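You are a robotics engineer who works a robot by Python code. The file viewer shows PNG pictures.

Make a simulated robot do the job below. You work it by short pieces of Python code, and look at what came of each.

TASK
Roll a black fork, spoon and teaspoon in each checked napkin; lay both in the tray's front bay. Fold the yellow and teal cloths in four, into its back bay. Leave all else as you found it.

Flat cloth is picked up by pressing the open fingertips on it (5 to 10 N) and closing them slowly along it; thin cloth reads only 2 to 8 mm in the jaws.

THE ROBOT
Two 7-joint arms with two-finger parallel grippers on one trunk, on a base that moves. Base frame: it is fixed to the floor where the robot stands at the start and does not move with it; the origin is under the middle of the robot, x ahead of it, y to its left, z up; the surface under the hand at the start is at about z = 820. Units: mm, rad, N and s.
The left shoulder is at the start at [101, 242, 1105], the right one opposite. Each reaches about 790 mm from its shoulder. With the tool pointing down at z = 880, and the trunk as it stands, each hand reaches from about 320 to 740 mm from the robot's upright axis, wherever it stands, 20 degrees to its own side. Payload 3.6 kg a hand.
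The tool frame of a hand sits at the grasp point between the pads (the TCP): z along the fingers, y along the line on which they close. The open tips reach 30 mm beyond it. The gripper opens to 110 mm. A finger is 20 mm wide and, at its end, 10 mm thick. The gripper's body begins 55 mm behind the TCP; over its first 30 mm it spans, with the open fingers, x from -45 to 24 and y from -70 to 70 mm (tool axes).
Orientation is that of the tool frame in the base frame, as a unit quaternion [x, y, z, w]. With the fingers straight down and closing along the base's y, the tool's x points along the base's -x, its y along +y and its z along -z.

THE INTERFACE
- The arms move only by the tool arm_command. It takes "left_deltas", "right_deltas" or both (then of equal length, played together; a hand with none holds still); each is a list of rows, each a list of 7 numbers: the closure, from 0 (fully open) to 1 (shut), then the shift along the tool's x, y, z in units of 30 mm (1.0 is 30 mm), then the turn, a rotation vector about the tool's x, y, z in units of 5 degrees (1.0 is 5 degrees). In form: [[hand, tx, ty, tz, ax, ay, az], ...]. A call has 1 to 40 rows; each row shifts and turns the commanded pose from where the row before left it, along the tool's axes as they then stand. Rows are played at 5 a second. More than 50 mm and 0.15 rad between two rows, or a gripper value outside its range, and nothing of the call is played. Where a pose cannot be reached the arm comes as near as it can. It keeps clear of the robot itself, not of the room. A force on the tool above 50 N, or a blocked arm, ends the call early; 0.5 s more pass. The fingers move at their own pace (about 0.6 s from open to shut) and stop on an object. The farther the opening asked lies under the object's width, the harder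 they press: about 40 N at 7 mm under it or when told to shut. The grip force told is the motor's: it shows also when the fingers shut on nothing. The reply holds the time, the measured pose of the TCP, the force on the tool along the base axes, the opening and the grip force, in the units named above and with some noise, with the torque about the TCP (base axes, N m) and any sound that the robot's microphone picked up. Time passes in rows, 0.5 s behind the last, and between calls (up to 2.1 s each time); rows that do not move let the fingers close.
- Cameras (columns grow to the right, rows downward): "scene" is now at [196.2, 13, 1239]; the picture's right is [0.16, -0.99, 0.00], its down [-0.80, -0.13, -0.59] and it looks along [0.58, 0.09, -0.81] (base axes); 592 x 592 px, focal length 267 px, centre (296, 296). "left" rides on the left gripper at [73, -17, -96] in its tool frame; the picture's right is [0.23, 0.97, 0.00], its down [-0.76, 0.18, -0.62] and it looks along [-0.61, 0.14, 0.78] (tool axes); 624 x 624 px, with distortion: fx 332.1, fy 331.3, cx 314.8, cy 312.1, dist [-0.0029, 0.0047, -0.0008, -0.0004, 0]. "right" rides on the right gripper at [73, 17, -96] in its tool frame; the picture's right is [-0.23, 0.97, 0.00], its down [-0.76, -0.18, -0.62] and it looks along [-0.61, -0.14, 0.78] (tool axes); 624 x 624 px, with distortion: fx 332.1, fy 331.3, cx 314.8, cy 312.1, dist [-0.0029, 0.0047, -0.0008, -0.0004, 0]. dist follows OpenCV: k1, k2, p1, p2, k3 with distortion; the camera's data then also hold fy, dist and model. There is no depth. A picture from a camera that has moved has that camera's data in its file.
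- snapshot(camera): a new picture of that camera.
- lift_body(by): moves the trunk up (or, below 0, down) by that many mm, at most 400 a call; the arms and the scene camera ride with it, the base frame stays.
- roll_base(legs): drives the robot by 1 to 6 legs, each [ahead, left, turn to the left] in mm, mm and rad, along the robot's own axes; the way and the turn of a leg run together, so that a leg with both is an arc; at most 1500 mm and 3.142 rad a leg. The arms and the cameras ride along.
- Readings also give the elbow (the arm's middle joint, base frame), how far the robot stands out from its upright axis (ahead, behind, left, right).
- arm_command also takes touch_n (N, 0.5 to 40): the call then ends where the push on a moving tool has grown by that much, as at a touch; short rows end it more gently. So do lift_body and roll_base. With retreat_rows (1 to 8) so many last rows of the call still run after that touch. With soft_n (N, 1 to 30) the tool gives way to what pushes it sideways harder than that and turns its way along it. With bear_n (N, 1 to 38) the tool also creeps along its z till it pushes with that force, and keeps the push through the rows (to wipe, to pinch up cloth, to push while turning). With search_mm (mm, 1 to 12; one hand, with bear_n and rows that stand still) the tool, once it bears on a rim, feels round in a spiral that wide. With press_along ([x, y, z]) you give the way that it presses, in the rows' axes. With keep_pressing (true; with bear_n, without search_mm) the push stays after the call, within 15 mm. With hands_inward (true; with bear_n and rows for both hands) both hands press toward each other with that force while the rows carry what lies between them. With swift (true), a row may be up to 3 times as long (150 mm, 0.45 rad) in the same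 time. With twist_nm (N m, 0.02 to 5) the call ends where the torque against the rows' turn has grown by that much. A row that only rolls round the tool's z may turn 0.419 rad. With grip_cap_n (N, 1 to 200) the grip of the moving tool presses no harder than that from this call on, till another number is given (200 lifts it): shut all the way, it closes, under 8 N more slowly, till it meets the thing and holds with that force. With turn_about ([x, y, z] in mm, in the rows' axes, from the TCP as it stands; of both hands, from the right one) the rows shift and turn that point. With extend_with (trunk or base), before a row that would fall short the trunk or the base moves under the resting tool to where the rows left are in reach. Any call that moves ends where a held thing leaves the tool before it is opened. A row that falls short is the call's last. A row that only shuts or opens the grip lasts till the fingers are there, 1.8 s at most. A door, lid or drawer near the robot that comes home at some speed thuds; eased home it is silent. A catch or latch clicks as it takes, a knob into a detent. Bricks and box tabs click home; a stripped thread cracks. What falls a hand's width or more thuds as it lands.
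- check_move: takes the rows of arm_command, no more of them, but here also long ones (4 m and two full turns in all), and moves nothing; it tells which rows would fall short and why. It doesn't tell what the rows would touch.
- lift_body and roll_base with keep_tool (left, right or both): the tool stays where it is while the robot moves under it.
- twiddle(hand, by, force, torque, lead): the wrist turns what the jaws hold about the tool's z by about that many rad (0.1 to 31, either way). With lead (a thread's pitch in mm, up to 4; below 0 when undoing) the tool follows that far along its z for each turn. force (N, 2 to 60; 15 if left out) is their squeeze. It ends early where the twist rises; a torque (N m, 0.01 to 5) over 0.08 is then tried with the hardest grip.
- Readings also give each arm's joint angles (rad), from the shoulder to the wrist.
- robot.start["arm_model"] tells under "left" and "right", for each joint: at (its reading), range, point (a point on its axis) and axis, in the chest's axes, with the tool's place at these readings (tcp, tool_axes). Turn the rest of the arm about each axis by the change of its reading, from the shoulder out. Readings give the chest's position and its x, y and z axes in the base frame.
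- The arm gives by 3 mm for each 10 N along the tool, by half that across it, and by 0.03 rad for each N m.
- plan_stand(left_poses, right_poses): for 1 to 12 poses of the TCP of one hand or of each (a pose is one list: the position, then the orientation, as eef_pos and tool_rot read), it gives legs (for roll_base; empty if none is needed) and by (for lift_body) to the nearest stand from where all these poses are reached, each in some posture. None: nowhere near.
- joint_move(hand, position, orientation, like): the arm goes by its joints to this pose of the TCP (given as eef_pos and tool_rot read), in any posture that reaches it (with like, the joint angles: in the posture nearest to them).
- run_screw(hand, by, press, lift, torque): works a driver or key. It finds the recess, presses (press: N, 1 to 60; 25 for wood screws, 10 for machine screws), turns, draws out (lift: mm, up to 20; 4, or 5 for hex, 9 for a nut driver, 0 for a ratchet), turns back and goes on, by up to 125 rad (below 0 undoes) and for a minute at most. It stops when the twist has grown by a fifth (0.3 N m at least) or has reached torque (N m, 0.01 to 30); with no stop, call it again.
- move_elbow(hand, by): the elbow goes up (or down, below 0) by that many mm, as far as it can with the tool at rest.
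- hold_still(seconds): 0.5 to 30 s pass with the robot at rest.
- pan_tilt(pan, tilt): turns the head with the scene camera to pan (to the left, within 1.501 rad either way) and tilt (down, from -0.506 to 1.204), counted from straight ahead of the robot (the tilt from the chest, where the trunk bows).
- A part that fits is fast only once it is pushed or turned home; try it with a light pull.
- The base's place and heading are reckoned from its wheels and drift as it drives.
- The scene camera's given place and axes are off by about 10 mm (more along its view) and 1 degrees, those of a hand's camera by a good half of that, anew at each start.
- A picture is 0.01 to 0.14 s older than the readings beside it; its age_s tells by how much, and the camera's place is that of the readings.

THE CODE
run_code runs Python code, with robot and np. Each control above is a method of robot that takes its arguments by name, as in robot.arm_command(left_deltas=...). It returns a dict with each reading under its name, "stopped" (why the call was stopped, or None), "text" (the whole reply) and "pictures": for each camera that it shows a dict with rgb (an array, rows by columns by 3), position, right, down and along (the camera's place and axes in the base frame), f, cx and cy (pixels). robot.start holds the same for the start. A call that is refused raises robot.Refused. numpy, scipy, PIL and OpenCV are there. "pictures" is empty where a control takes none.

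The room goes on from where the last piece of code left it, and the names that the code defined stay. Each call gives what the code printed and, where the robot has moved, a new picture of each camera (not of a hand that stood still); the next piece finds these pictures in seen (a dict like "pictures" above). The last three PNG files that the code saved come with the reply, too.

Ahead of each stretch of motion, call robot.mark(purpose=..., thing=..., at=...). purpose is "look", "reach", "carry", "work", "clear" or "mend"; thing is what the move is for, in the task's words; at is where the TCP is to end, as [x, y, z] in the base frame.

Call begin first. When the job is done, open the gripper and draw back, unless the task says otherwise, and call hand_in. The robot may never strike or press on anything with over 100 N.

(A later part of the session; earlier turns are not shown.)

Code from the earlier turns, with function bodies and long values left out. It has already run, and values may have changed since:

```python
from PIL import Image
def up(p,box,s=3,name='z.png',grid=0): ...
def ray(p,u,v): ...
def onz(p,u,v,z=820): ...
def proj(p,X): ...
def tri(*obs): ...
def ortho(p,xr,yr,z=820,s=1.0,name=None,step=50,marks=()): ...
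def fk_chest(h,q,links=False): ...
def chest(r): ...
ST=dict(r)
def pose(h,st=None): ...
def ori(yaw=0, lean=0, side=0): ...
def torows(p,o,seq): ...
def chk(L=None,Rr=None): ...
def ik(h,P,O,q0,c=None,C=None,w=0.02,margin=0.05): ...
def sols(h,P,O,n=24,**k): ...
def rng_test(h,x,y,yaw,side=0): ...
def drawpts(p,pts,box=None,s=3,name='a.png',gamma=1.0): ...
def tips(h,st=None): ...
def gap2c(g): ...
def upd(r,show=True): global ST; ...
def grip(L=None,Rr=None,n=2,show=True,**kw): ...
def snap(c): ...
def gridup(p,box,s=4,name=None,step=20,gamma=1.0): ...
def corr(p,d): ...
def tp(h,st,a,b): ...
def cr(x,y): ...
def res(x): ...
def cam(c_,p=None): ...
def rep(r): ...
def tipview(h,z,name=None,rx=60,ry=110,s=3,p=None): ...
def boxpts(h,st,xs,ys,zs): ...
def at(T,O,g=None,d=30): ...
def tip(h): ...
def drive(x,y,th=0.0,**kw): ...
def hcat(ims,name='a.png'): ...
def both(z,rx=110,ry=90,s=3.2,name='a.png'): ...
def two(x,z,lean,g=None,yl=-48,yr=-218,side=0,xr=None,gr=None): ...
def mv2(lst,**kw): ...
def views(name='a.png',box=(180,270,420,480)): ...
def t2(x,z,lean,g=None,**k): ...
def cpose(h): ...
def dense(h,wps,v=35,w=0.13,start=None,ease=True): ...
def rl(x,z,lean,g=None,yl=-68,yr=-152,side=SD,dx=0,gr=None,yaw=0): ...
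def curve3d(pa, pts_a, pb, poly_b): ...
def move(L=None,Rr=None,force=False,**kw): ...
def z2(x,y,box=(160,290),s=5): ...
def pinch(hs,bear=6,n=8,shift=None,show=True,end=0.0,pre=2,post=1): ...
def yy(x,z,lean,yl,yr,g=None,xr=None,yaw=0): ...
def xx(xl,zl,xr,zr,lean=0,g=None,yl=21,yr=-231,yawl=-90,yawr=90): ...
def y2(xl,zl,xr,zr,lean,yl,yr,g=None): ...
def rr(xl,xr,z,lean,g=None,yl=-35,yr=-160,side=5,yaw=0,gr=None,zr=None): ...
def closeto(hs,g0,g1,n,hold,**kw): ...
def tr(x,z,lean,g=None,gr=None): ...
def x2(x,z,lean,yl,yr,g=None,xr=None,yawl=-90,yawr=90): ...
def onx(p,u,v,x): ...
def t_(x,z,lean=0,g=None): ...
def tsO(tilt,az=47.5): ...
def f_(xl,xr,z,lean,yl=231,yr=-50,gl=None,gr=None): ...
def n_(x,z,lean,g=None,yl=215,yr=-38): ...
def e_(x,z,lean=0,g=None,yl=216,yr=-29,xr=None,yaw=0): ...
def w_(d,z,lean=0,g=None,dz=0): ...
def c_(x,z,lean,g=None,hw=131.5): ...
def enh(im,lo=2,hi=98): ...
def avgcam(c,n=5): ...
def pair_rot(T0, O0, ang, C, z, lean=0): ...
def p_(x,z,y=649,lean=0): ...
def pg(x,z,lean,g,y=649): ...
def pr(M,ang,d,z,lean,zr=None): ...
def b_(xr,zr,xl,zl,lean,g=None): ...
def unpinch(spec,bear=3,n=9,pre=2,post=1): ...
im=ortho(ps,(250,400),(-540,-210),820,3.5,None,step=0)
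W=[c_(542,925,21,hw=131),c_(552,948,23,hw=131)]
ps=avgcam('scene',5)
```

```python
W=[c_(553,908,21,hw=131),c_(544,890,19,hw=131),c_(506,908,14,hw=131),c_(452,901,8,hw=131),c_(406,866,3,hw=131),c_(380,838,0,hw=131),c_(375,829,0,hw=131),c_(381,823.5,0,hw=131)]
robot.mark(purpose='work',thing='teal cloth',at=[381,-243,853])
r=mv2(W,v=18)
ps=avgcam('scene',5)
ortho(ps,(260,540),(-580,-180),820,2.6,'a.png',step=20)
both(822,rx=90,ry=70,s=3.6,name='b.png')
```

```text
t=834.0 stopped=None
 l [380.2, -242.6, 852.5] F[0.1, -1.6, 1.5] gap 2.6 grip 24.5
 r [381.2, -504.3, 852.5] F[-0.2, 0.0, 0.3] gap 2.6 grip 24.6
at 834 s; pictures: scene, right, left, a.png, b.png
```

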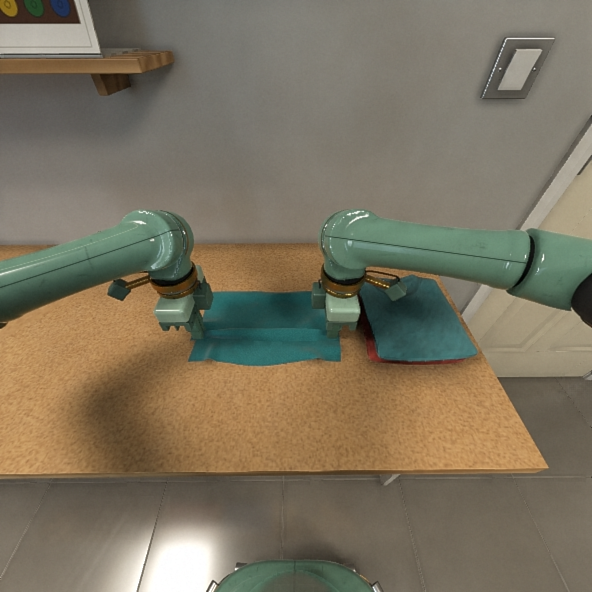

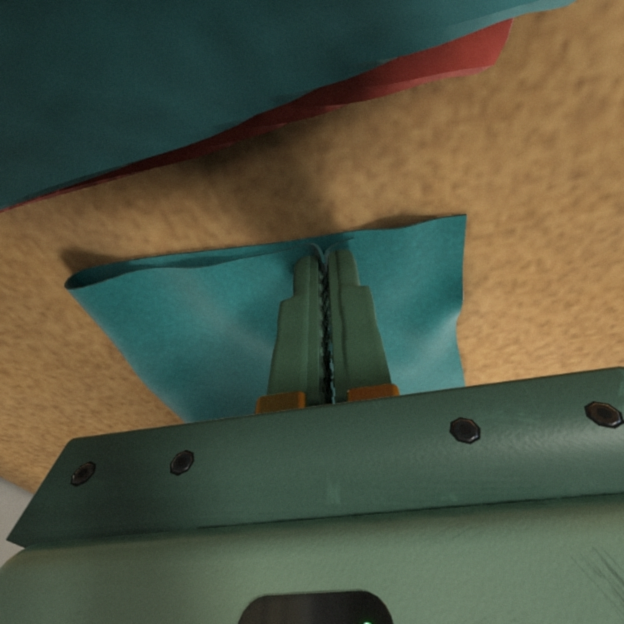

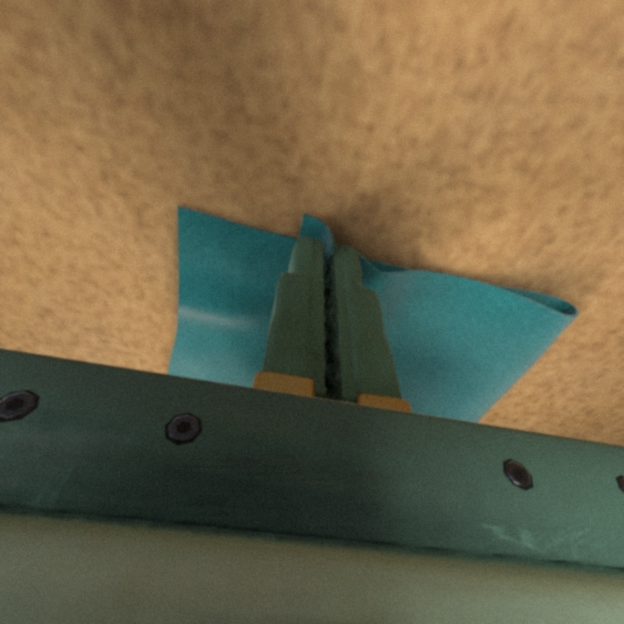

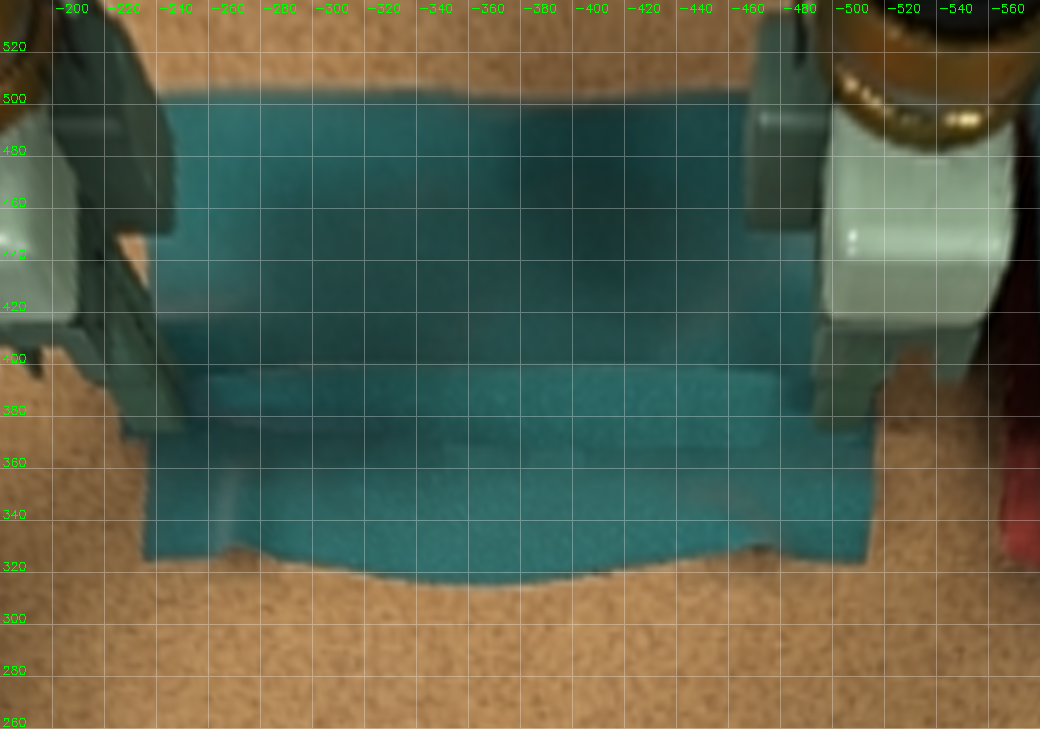

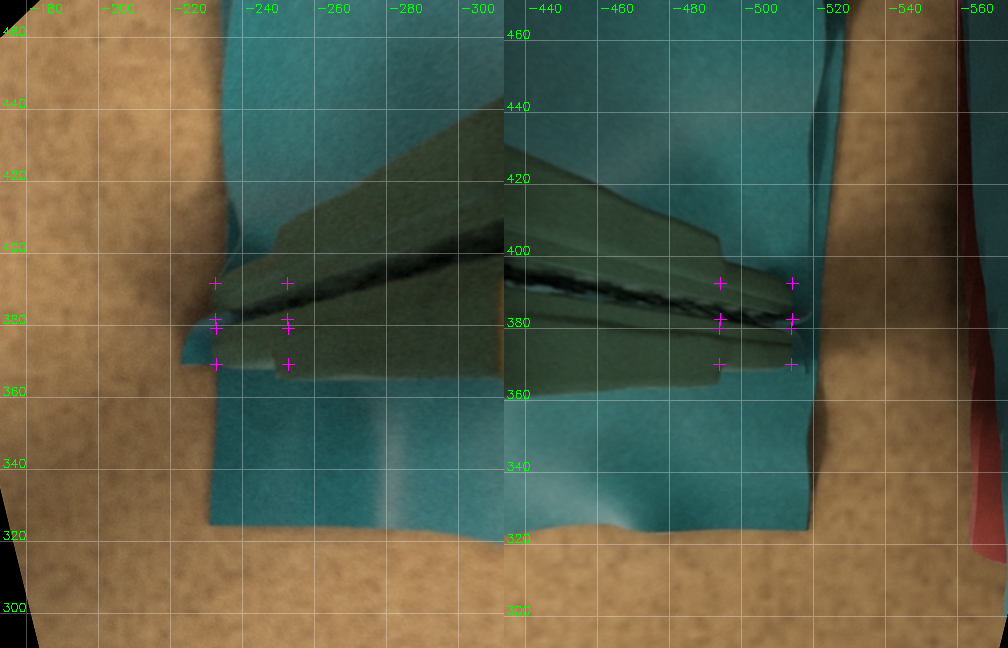

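```python
robot.mark(purpose='work',thing='teal cloth',at=[360,-243,852])
r=unpinch({'left':(44,[-21,0,0]),'right':(44,[-21,0,0])},2.5,8)
ps=avgcam('scene',5)
ortho(ps,(260,540),(-580,-180),820,2.6,'a.png',step=20)
both(822,rx=90,ry=70,s=3.6,name='b.png')
```

```text
t=836.6 stopped=None
 l [360.3, -242.0, 850.5] F[1.2, -0.2, 1.8] gap 43.8 grip 0.1
 r [361.1, -504.3, 850.3] F[1.9, -0.4, 4.5] gap 43.8 grip 0.0
at 837 s; pictures: scene, right, left, a.png, b.png
```

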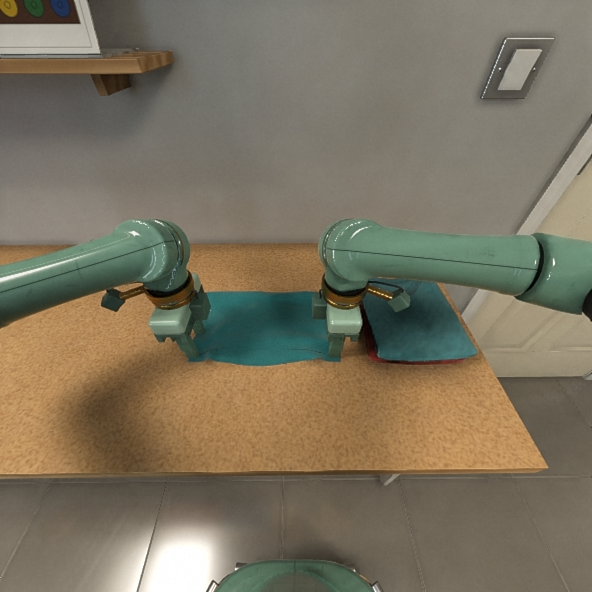

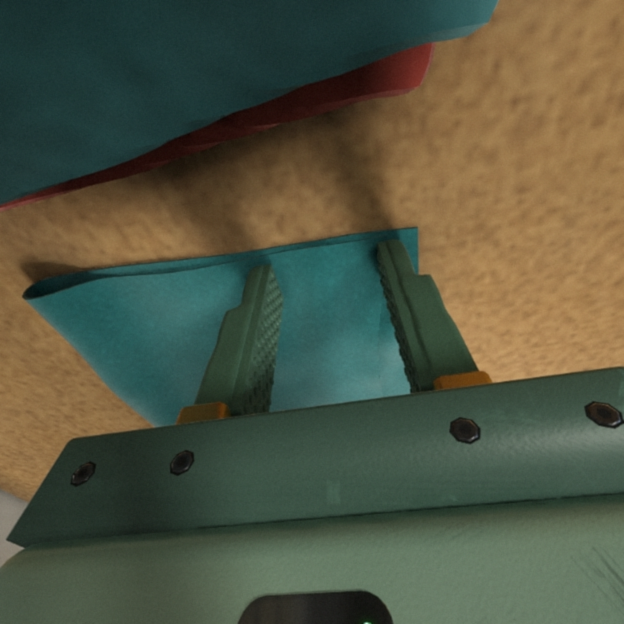

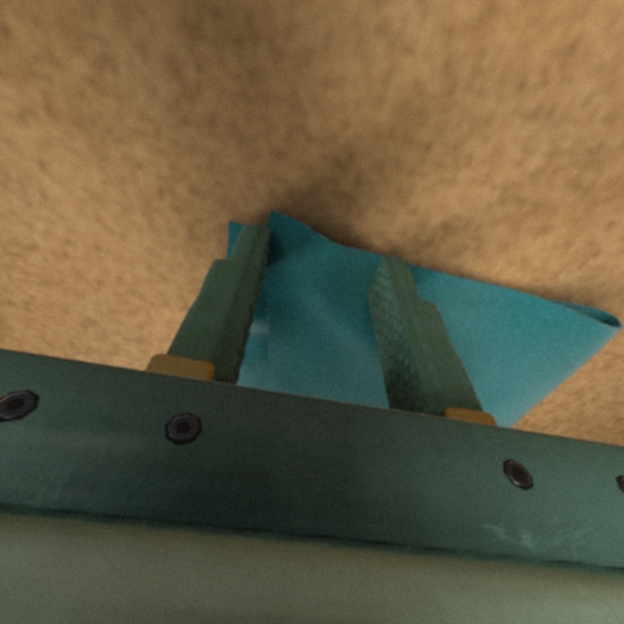

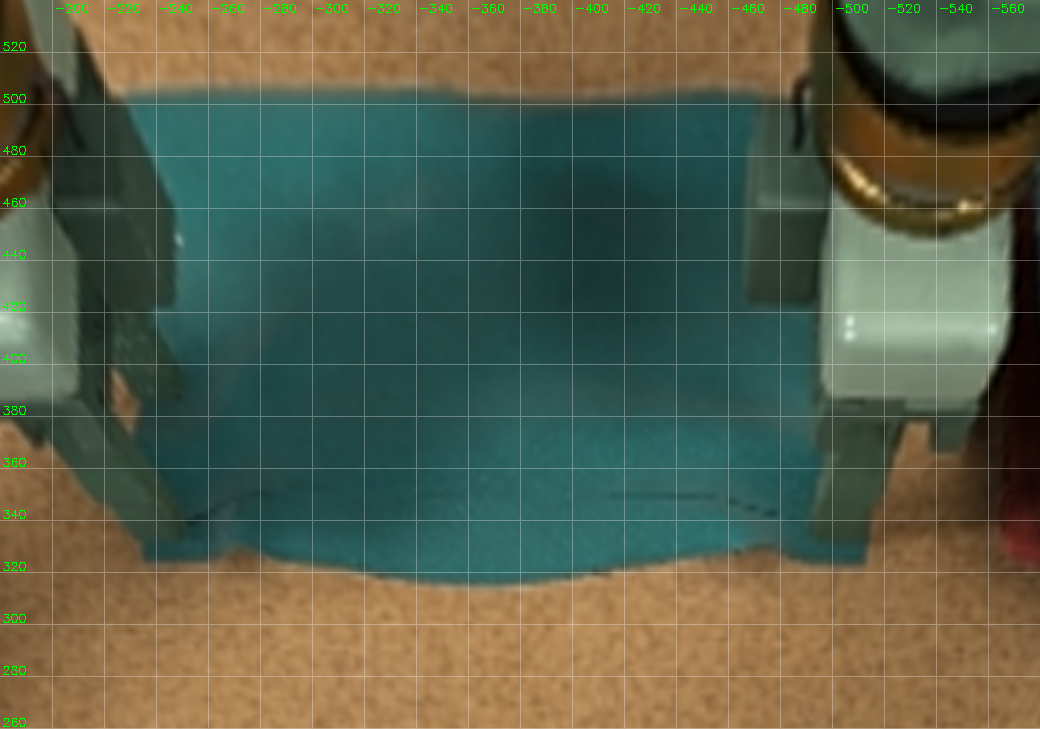

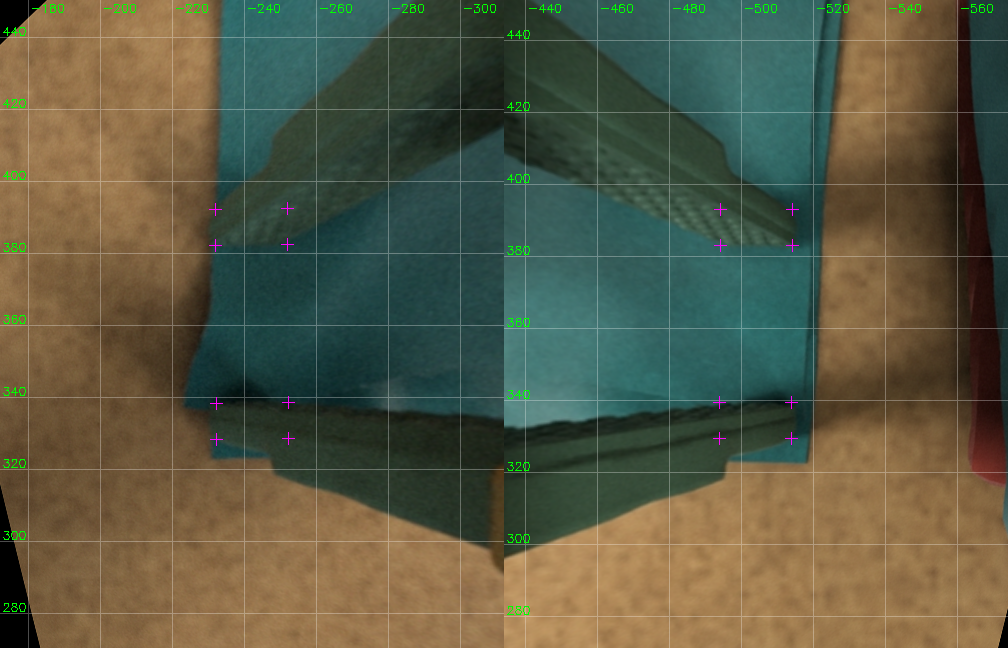

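```python
W=[(at([361,-242,850],ori(-92),48),at([361,-504,850],ori(88),48)),
   (at([440,-280,880],ori(-135),58),at([340,-465,880],ori(45,4),58)),
   (at([489,-375,852],ori(-180),64),at([332,-375,852],ori(0,8),64))]
mv2(W,dry=True)
robot.mark(purpose='reach',thing='teal cloth',at=[489,-375,882])
r=mv2(W,v=26)
hcat([tipview(h,823,rx=70,ry=170,s=2.2) for h in('left','right')],'b.png')
ps=avgcam('scene',3)
ortho(ps,(260,540),(-580,-180),820,2.6,'a.png',step=20)
```

```text
16 rows: every row is in reach
t=840.4 stopped=None
 l [488.3, -376.5, 880.9] F[-0.2, -0.1, 0.0] gap 64.7 grip 0.0
 r [326.8, -374.6, 882.1] F[0.4, -0.7, 0.1] gap 64.7 grip 0.0
at 840 s; pictures: scene, right, left, b.png, a.png
```

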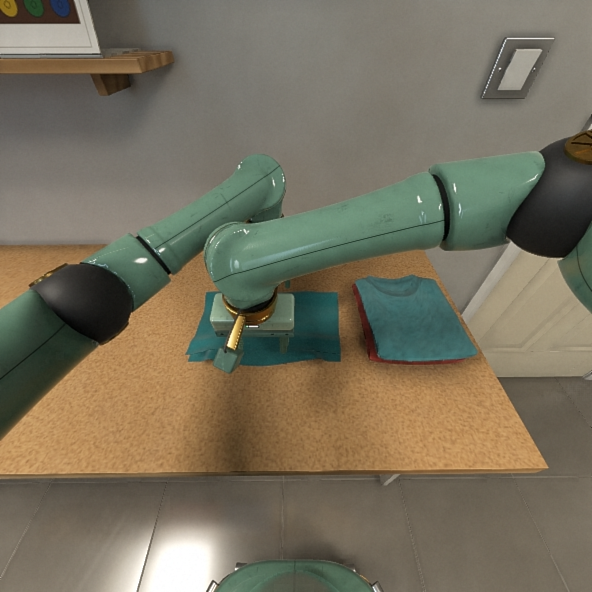

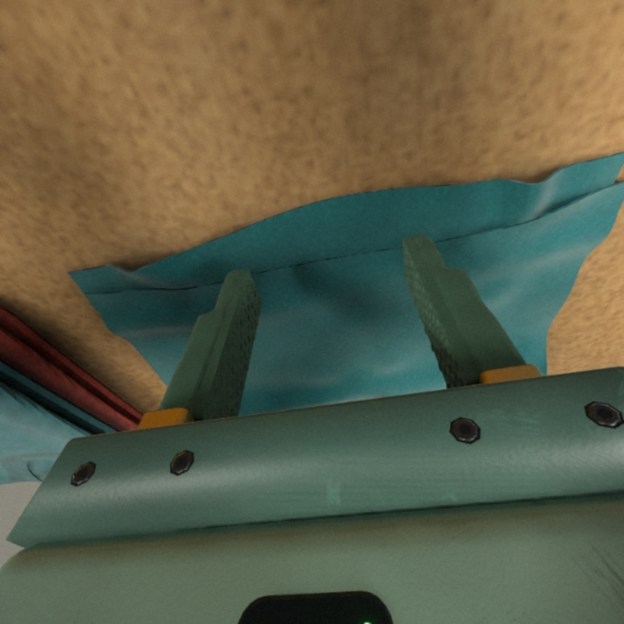

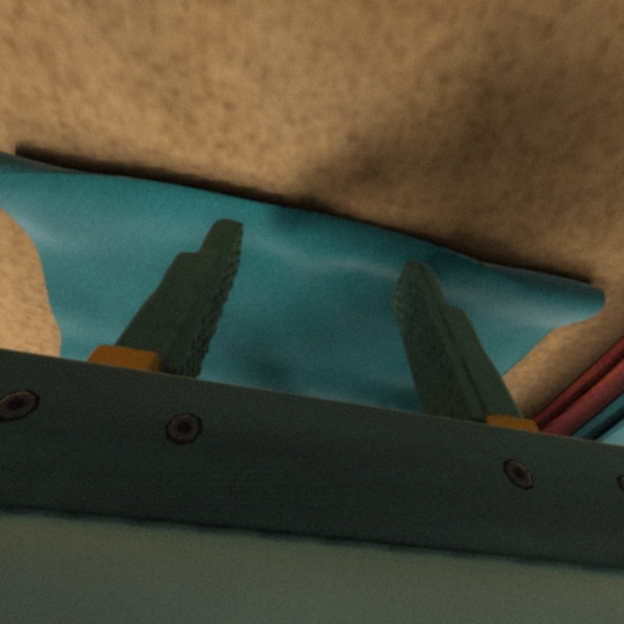

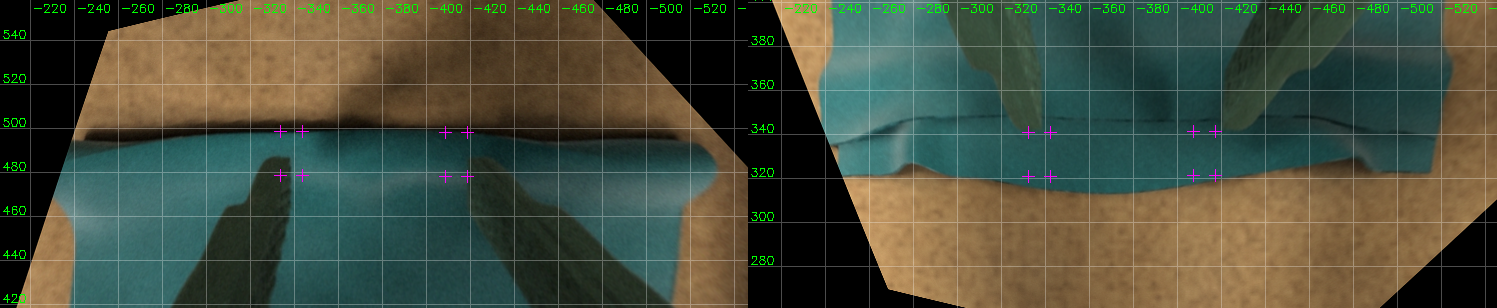

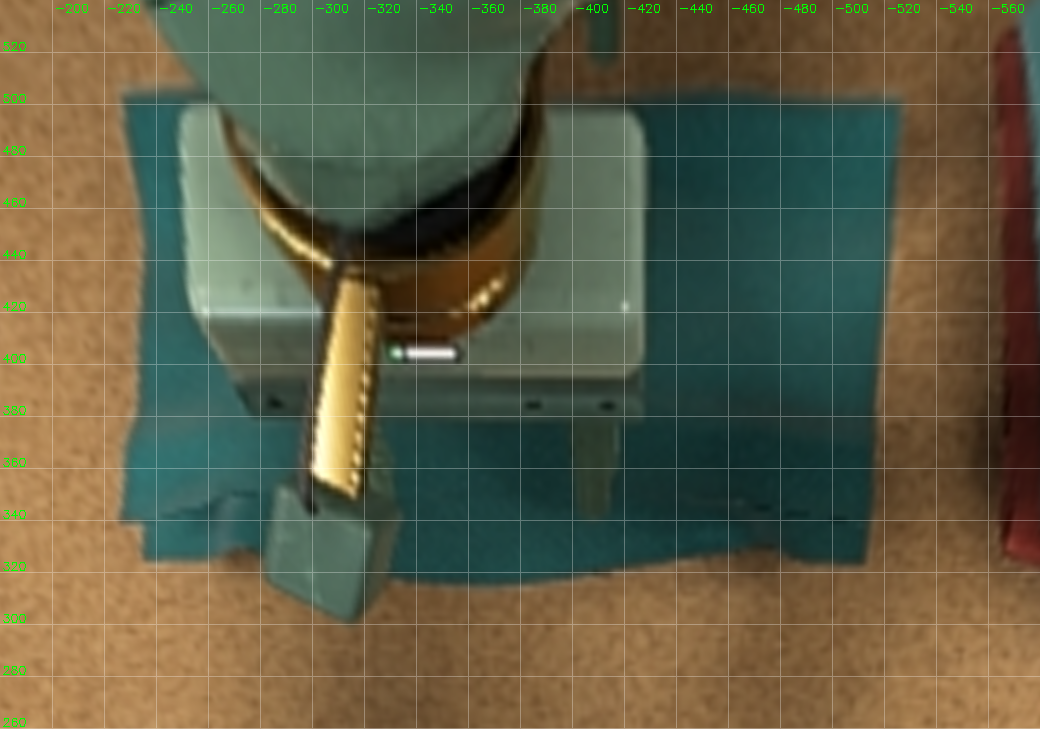

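```python
robot.mark(purpose='reach',thing='teal cloth',at=[486,-376,851])
r=mv2([(at([486.5,-375.5,825],ori(-180),64),at([332,-374.5,825],ori(0,8),64))],v=12)
r=pinch(['left','right'],7,12,[0,0,0],pre=4,post=3)
print(tip('left'),tip('right'))
```

```text
t=841.8 stopped=None
 l [486.4, -374.9, 855.5] F[-0.5, -0.4, 0.0] gap 63.8 grip 0.1
 r [328.2, -374.7, 854.7] F[0.4, -0.4, 0.3] gap 64.7 grip 0.0
t=848.4 stopped=None
 l [485.7, -375.4, 848.6] F[-1.7, -0.2, 8.2] gap 11.6 grip 21.7
 r [328.4, -375.5, 850.9] F[0.7, -3.3, 6.0] gap 11.3 grip 22.5
[ 485.75951875 -375.64011496  818.60101998] [ 332.52870026 -375.45257675  821.18549874]
at 848 s; pictures: scene, right, left
```

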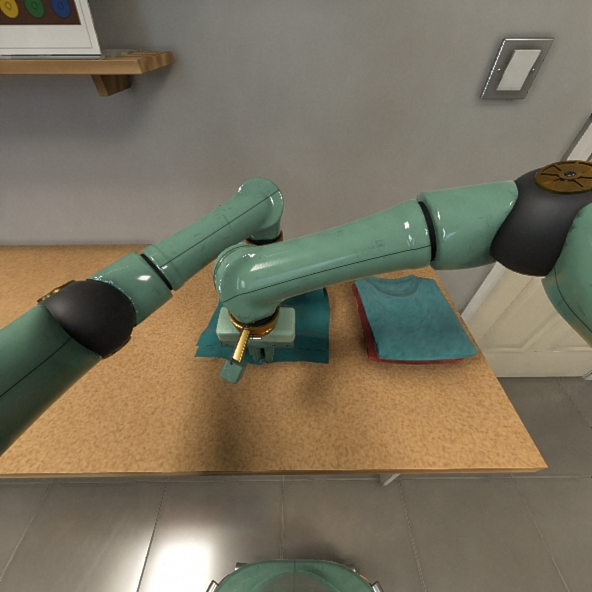

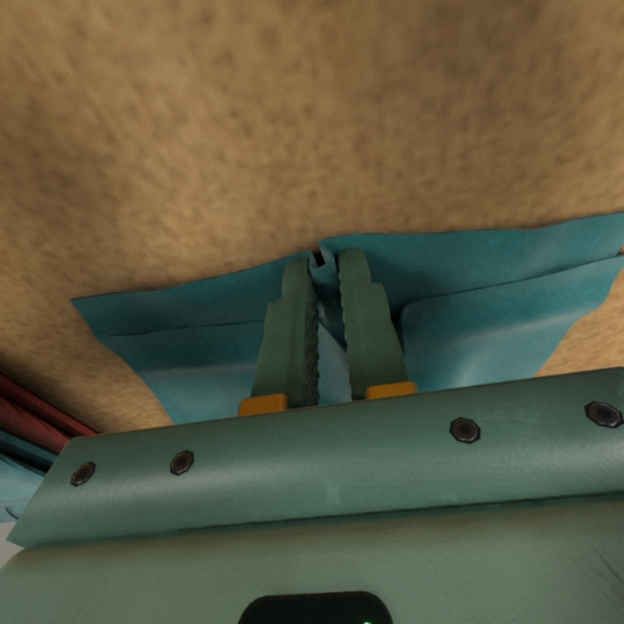

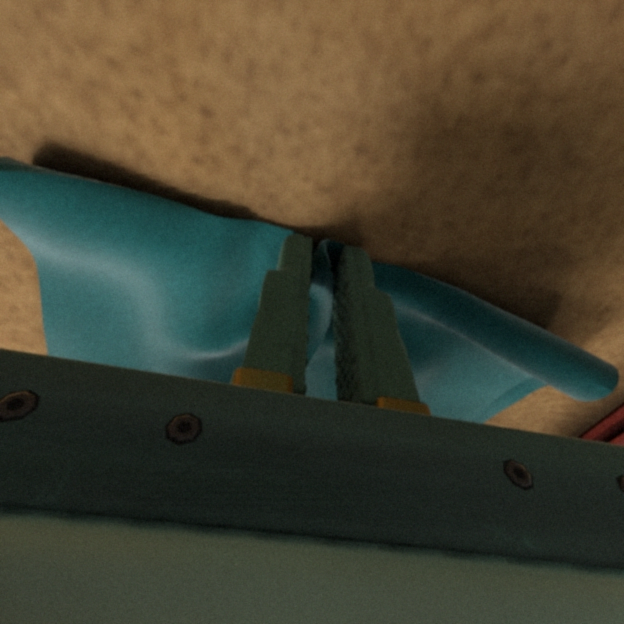

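```python
T0=[tip('left'),tip('right')];O0=[pose('left')[1],pose('right')[1]]
C0=(T0[0]+T0[1])/2;print(C0)
robot.mark(purpose='carry',thing='teal cloth',at=[486,-376,900])
r=mv2([pair_rot(T0,O0,0,C0[:2],868)],v=12)
```

```text
[ 409.1441095  -375.54634586  819.89325936]
t=849.8 stopped=None
 l [485.9, -375.3, 896.8] F[-3.0, 0.1, -0.2] gap 2.9 grip 23.9
 r [329.4, -374.8, 896.6] F[2.6, -0.8, -0.4] gap 11.3 grip 22.1
at 850 s; pictures: scene, right, left
```

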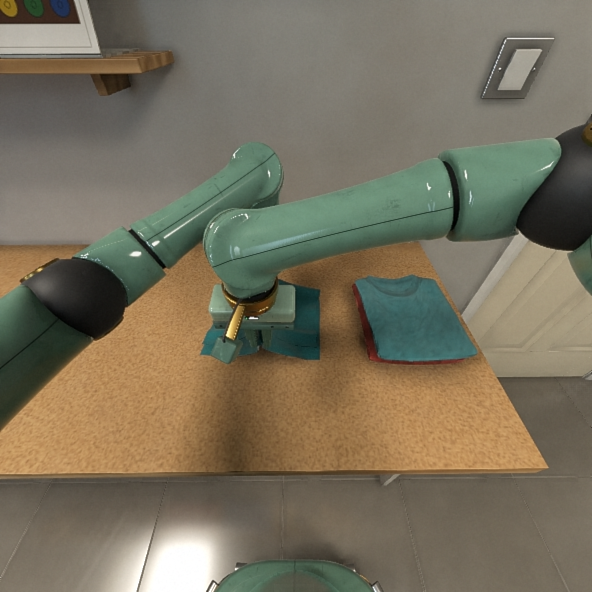

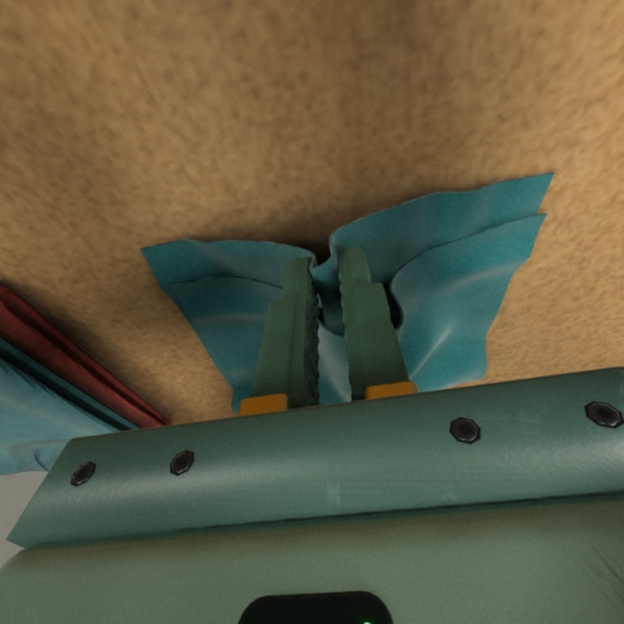

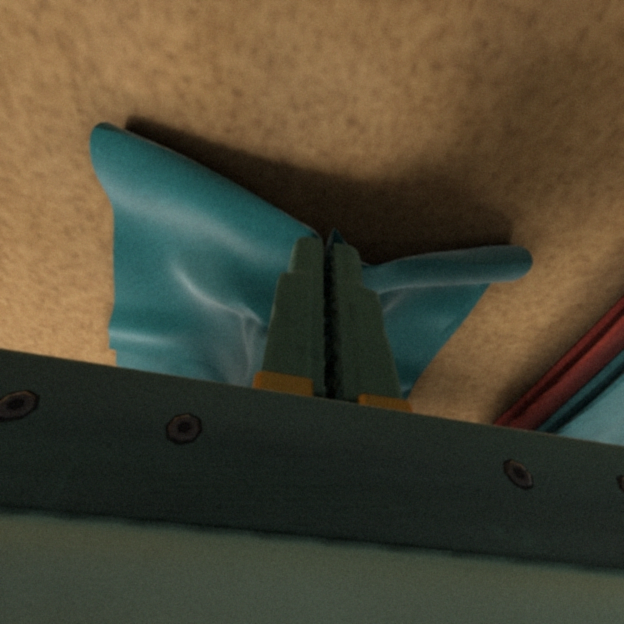

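```python
T0[0]=T0[0]-[1.0,0,0];T0[1]=T0[1]+[1.0,0,0];T0[1][2]=T0[0][2]
W=[pair_rot(T0,O0,3,(405,-376),920),pair_rot(T0,O0,35,(365,-390),985),pair_rot(T0,O0,87.2,(310,-410),1020)]
mv2(W,dry=True)
robot.mark(purpose='carry',thing='teal cloth',at=[314,-334,1050])
r=mv2(W,v=22)
ps=avgcam('scene',3)
gridup(ps,(160,220,420,440),4,'a.png')
```

```text
16 rows: every row is in reach
t=853.6 stopped=None
 l [312.9, -336.1, 1049.5] F[-0.6, -0.9, 0.1] gap 2.9 grip 23.7
 r [306.4, -488.8, 1050.3] F[-0.3, -0.1, 0.0] gap 10.7 grip 21.2
at 854 s; pictures: scene, right, left, a.png
```

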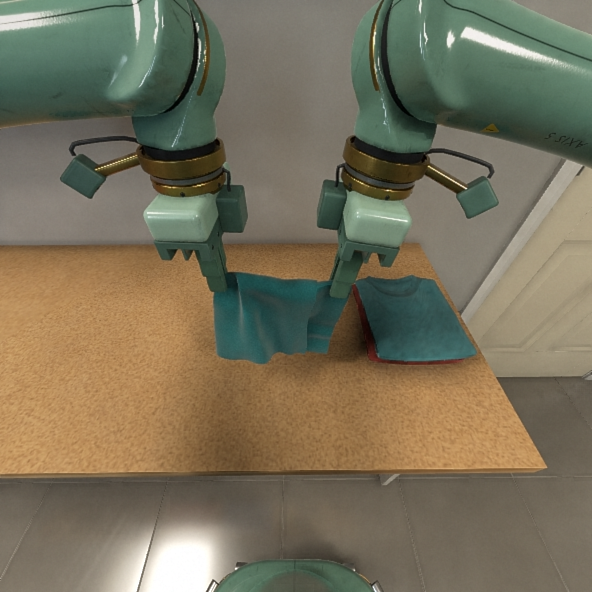

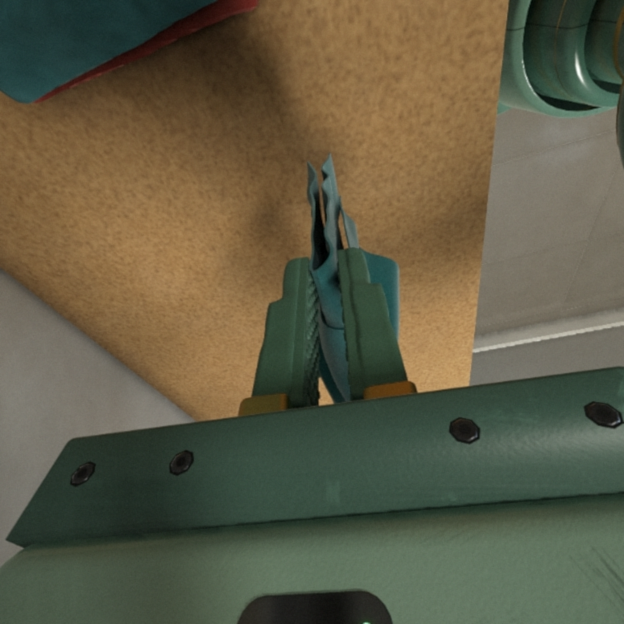

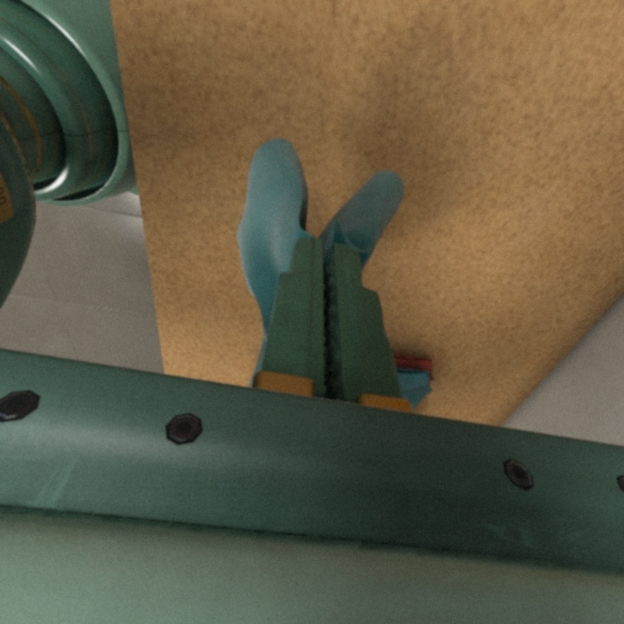

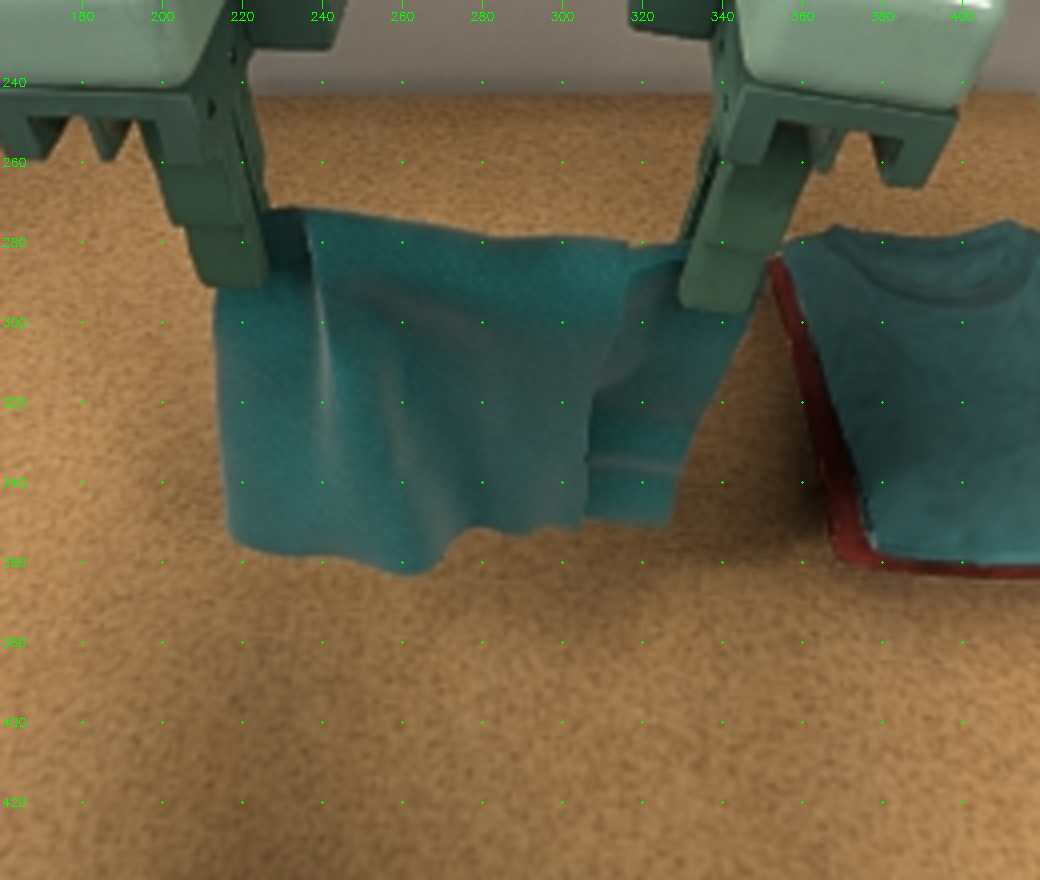

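```python
print(ST.get('left_elbow'),[k for k in ST.keys()])
robot.mark(purpose='carry',thing='teal cloth',at=[303,548,1050])
r=drive(-152,468,0.0)
print(tip('left'),tip('right'))
ps=avgcam('scene',3)
ortho(ps,(180,600),(280,800),858,2,'a.png',step=20)
```

```text
[233.0, -60.1, 1209.9] ['stopped', 'text', 't', 'left_eef_pos', 'left_tool_rot', 'left_contact_force', 'left_ft_torque', 'left_finger_gap', 'left_grip_force', 'left_joint angles', 'left_elbow', 'right_eef_pos', 'right_tool_rot', 'right_contact_force', 'right_ft_torque', 'right_finger_gap', 'right_grip_force', 'right_joint angles', 'right_elbow', 'trunk travel left (down, up)', 'robot x, y, heading', 'stands out', 'chest position', 'chest axes', 'head pan, tilt', 'pictures', "left joints allow a turn about the tool's z of", 'the left wrist leant on something, up to 5 N', "right joints allow a turn about the tool's z of", 'stopped in row 7 (right hand)', 'left_mean force', 'right_mean force', 'stopped in row 3 (left hand)', 'stopped in row 6 (right hand)', 'left hand out of reach, approached as far as the arm can', 'right hand out of reach, approached as far as the arm can', 'stopped in row 5 (right hand)', 'stopped in row 12 (right hand)', 'stopped in row 11 (right hand)', 'stopped in row 8 (right hand)', 'stopped in row 7 (left hand)', 'stopped in row 9 (right hand)', 'the left forearm leant on something, up to 19 N', 'the left forearm leant on something, up to 17 N', 'stopped in row 6 (left hand)']
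t=859.0 stopped=None
 l [291.5, 531.4, 1049.1] F[-0.7, -0.8, 0.2] gap 2.9 grip 23.3
 r [288.5, 378.1, 1050.7] F[0.0, 0.0, -0.2] gap 10.7 grip 21.4
[-155.9, 436.8, 0.012]
[ 292.05418383  531.60508882 1019.10582025] [ 288.52321447  382.12108298 1020.97071557]
at 859 s; pictures: scene, right, left, a.png
```

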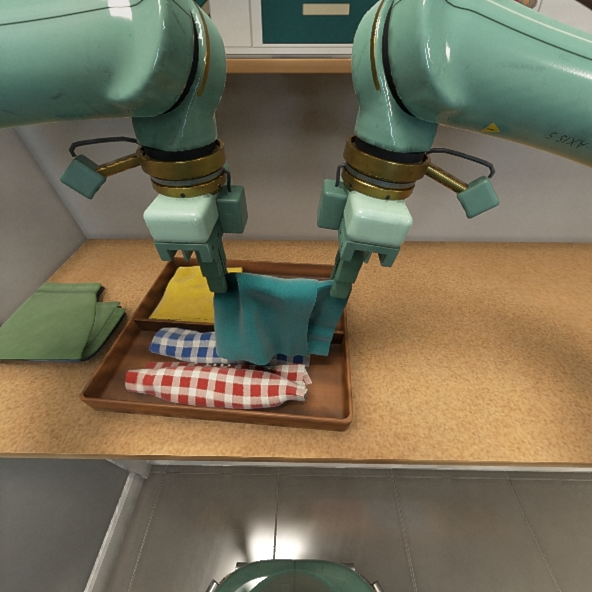

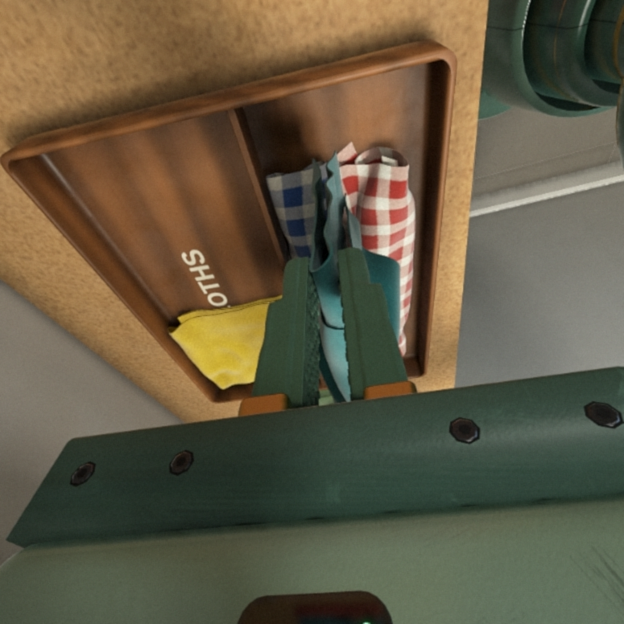

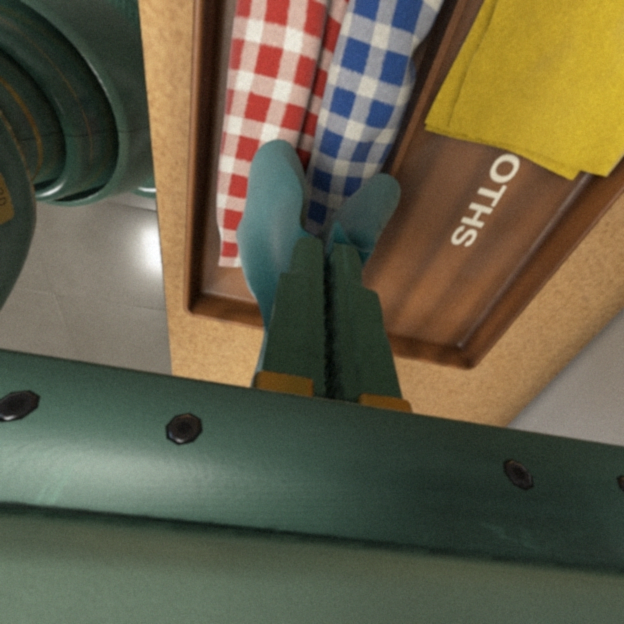

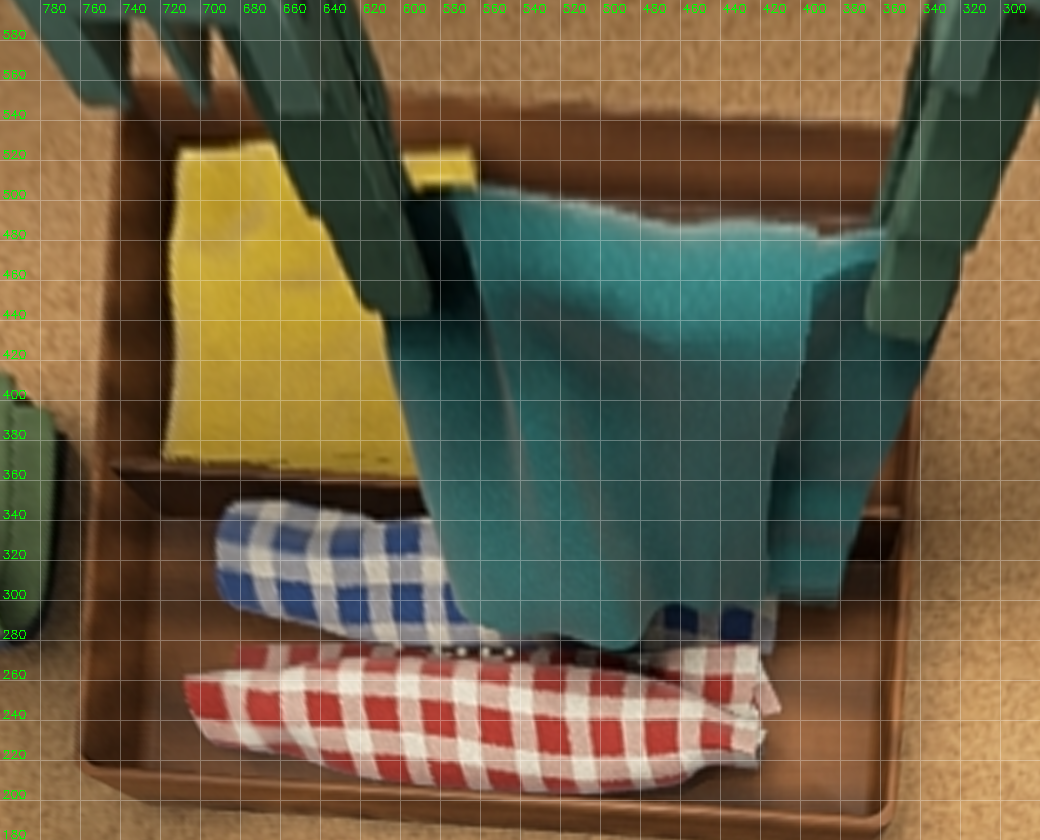

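```python
pl=avgcam('left',2);pr_=avgcam('right',2)
hcat([ortho(pr_,(280,580),(320,620),858,2.2,None,step=20),ortho(pl,(280,580),(320,620),858,2.2,None,step=20)],'a.png')
hcat([ortho(pr_,(280,580),(320,620),826,2.2,None,step=20),ortho(pl,(280,580),(320,620),826,2.2,None,step=20)],'b.png')
print(tri((ps,327,353),(pr_,330,153)), tri((ps,220,357),(pl,278,140)))
```

```text
(array([280.4, 385.4, 886.8]), [0.5, 0.5]) (array([263.1, 548.9, 900.1]), [0.2, 0.2])
at 860 s; pictures: a.png, b.png
```

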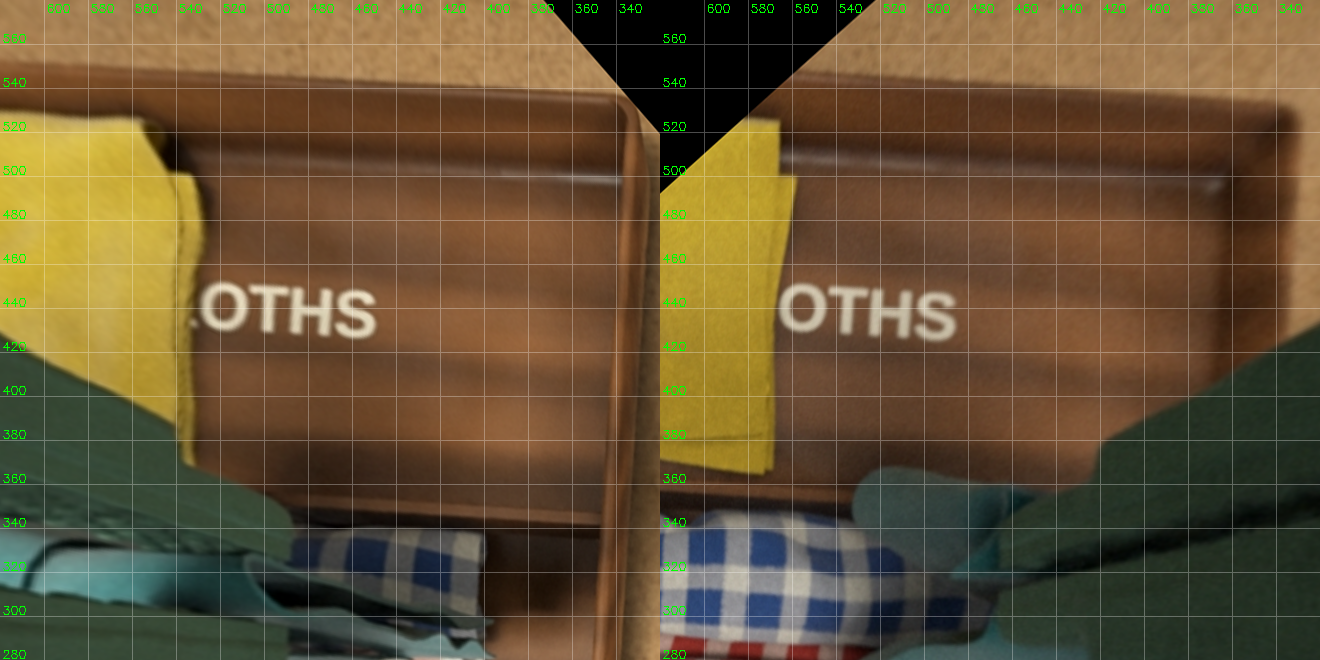

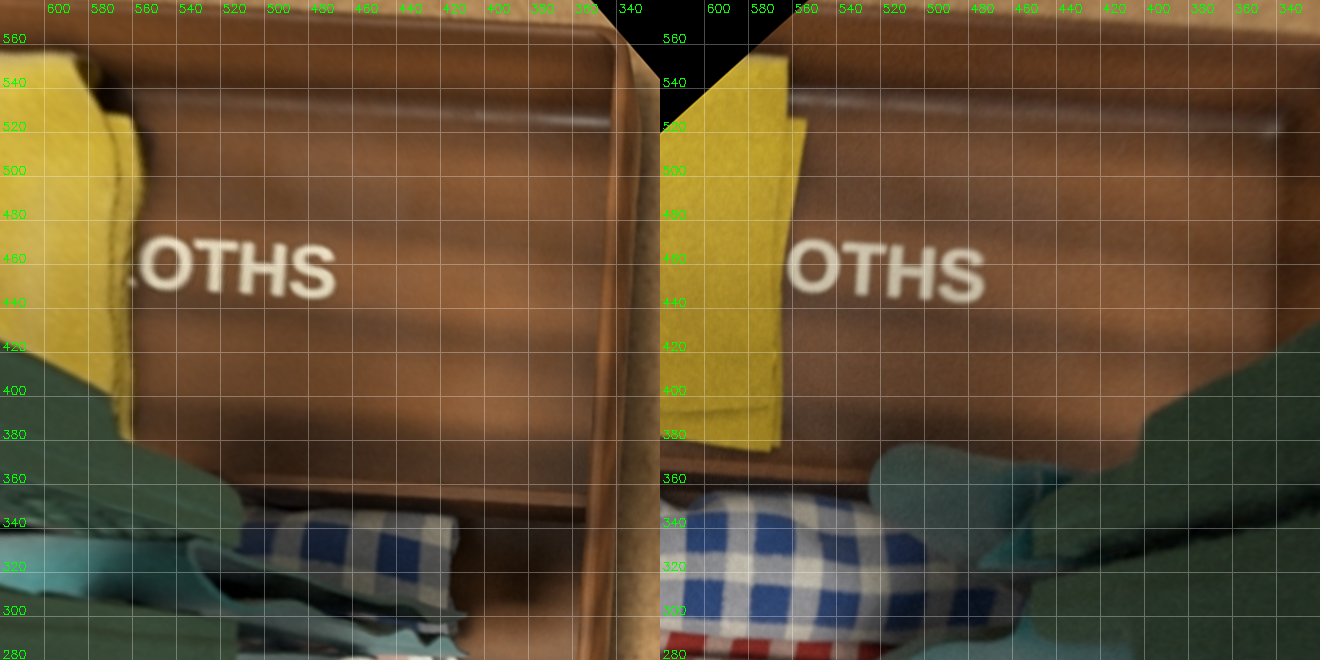

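```python
Y=455
W=[p_(286,995,Y),p_(287,968,Y),p_(316,946,Y),p_(358,921,Y),p_(403,897,Y),p_(445,872,Y,1),p_(472,853,Y,2),p_(486,841,Y,3),p_(491,834,Y,3)]
mv2(W,dry=True)
robot.mark(purpose='carry',thing='teal cloth',at=[493,530,864])
r=mv2(W,v=14)
ps=avgcam('scene',3)
ortho(ps,(180,600),(280,800),835,2,'a.png',step=20)
```

```text
10 rows: every row is in reach
t=865.8 stopped=None
 l [491.9, 529.4, 866.8] F[-2.1, -0.7, 6.5] gap 2.9 grip 23.1
 r [486.0, 374.8, 863.8] F[0.0, 0.0, 0.1] gap 10.7 grip 21.0
at 866 s; pictures: scene, right, left, a.png
```

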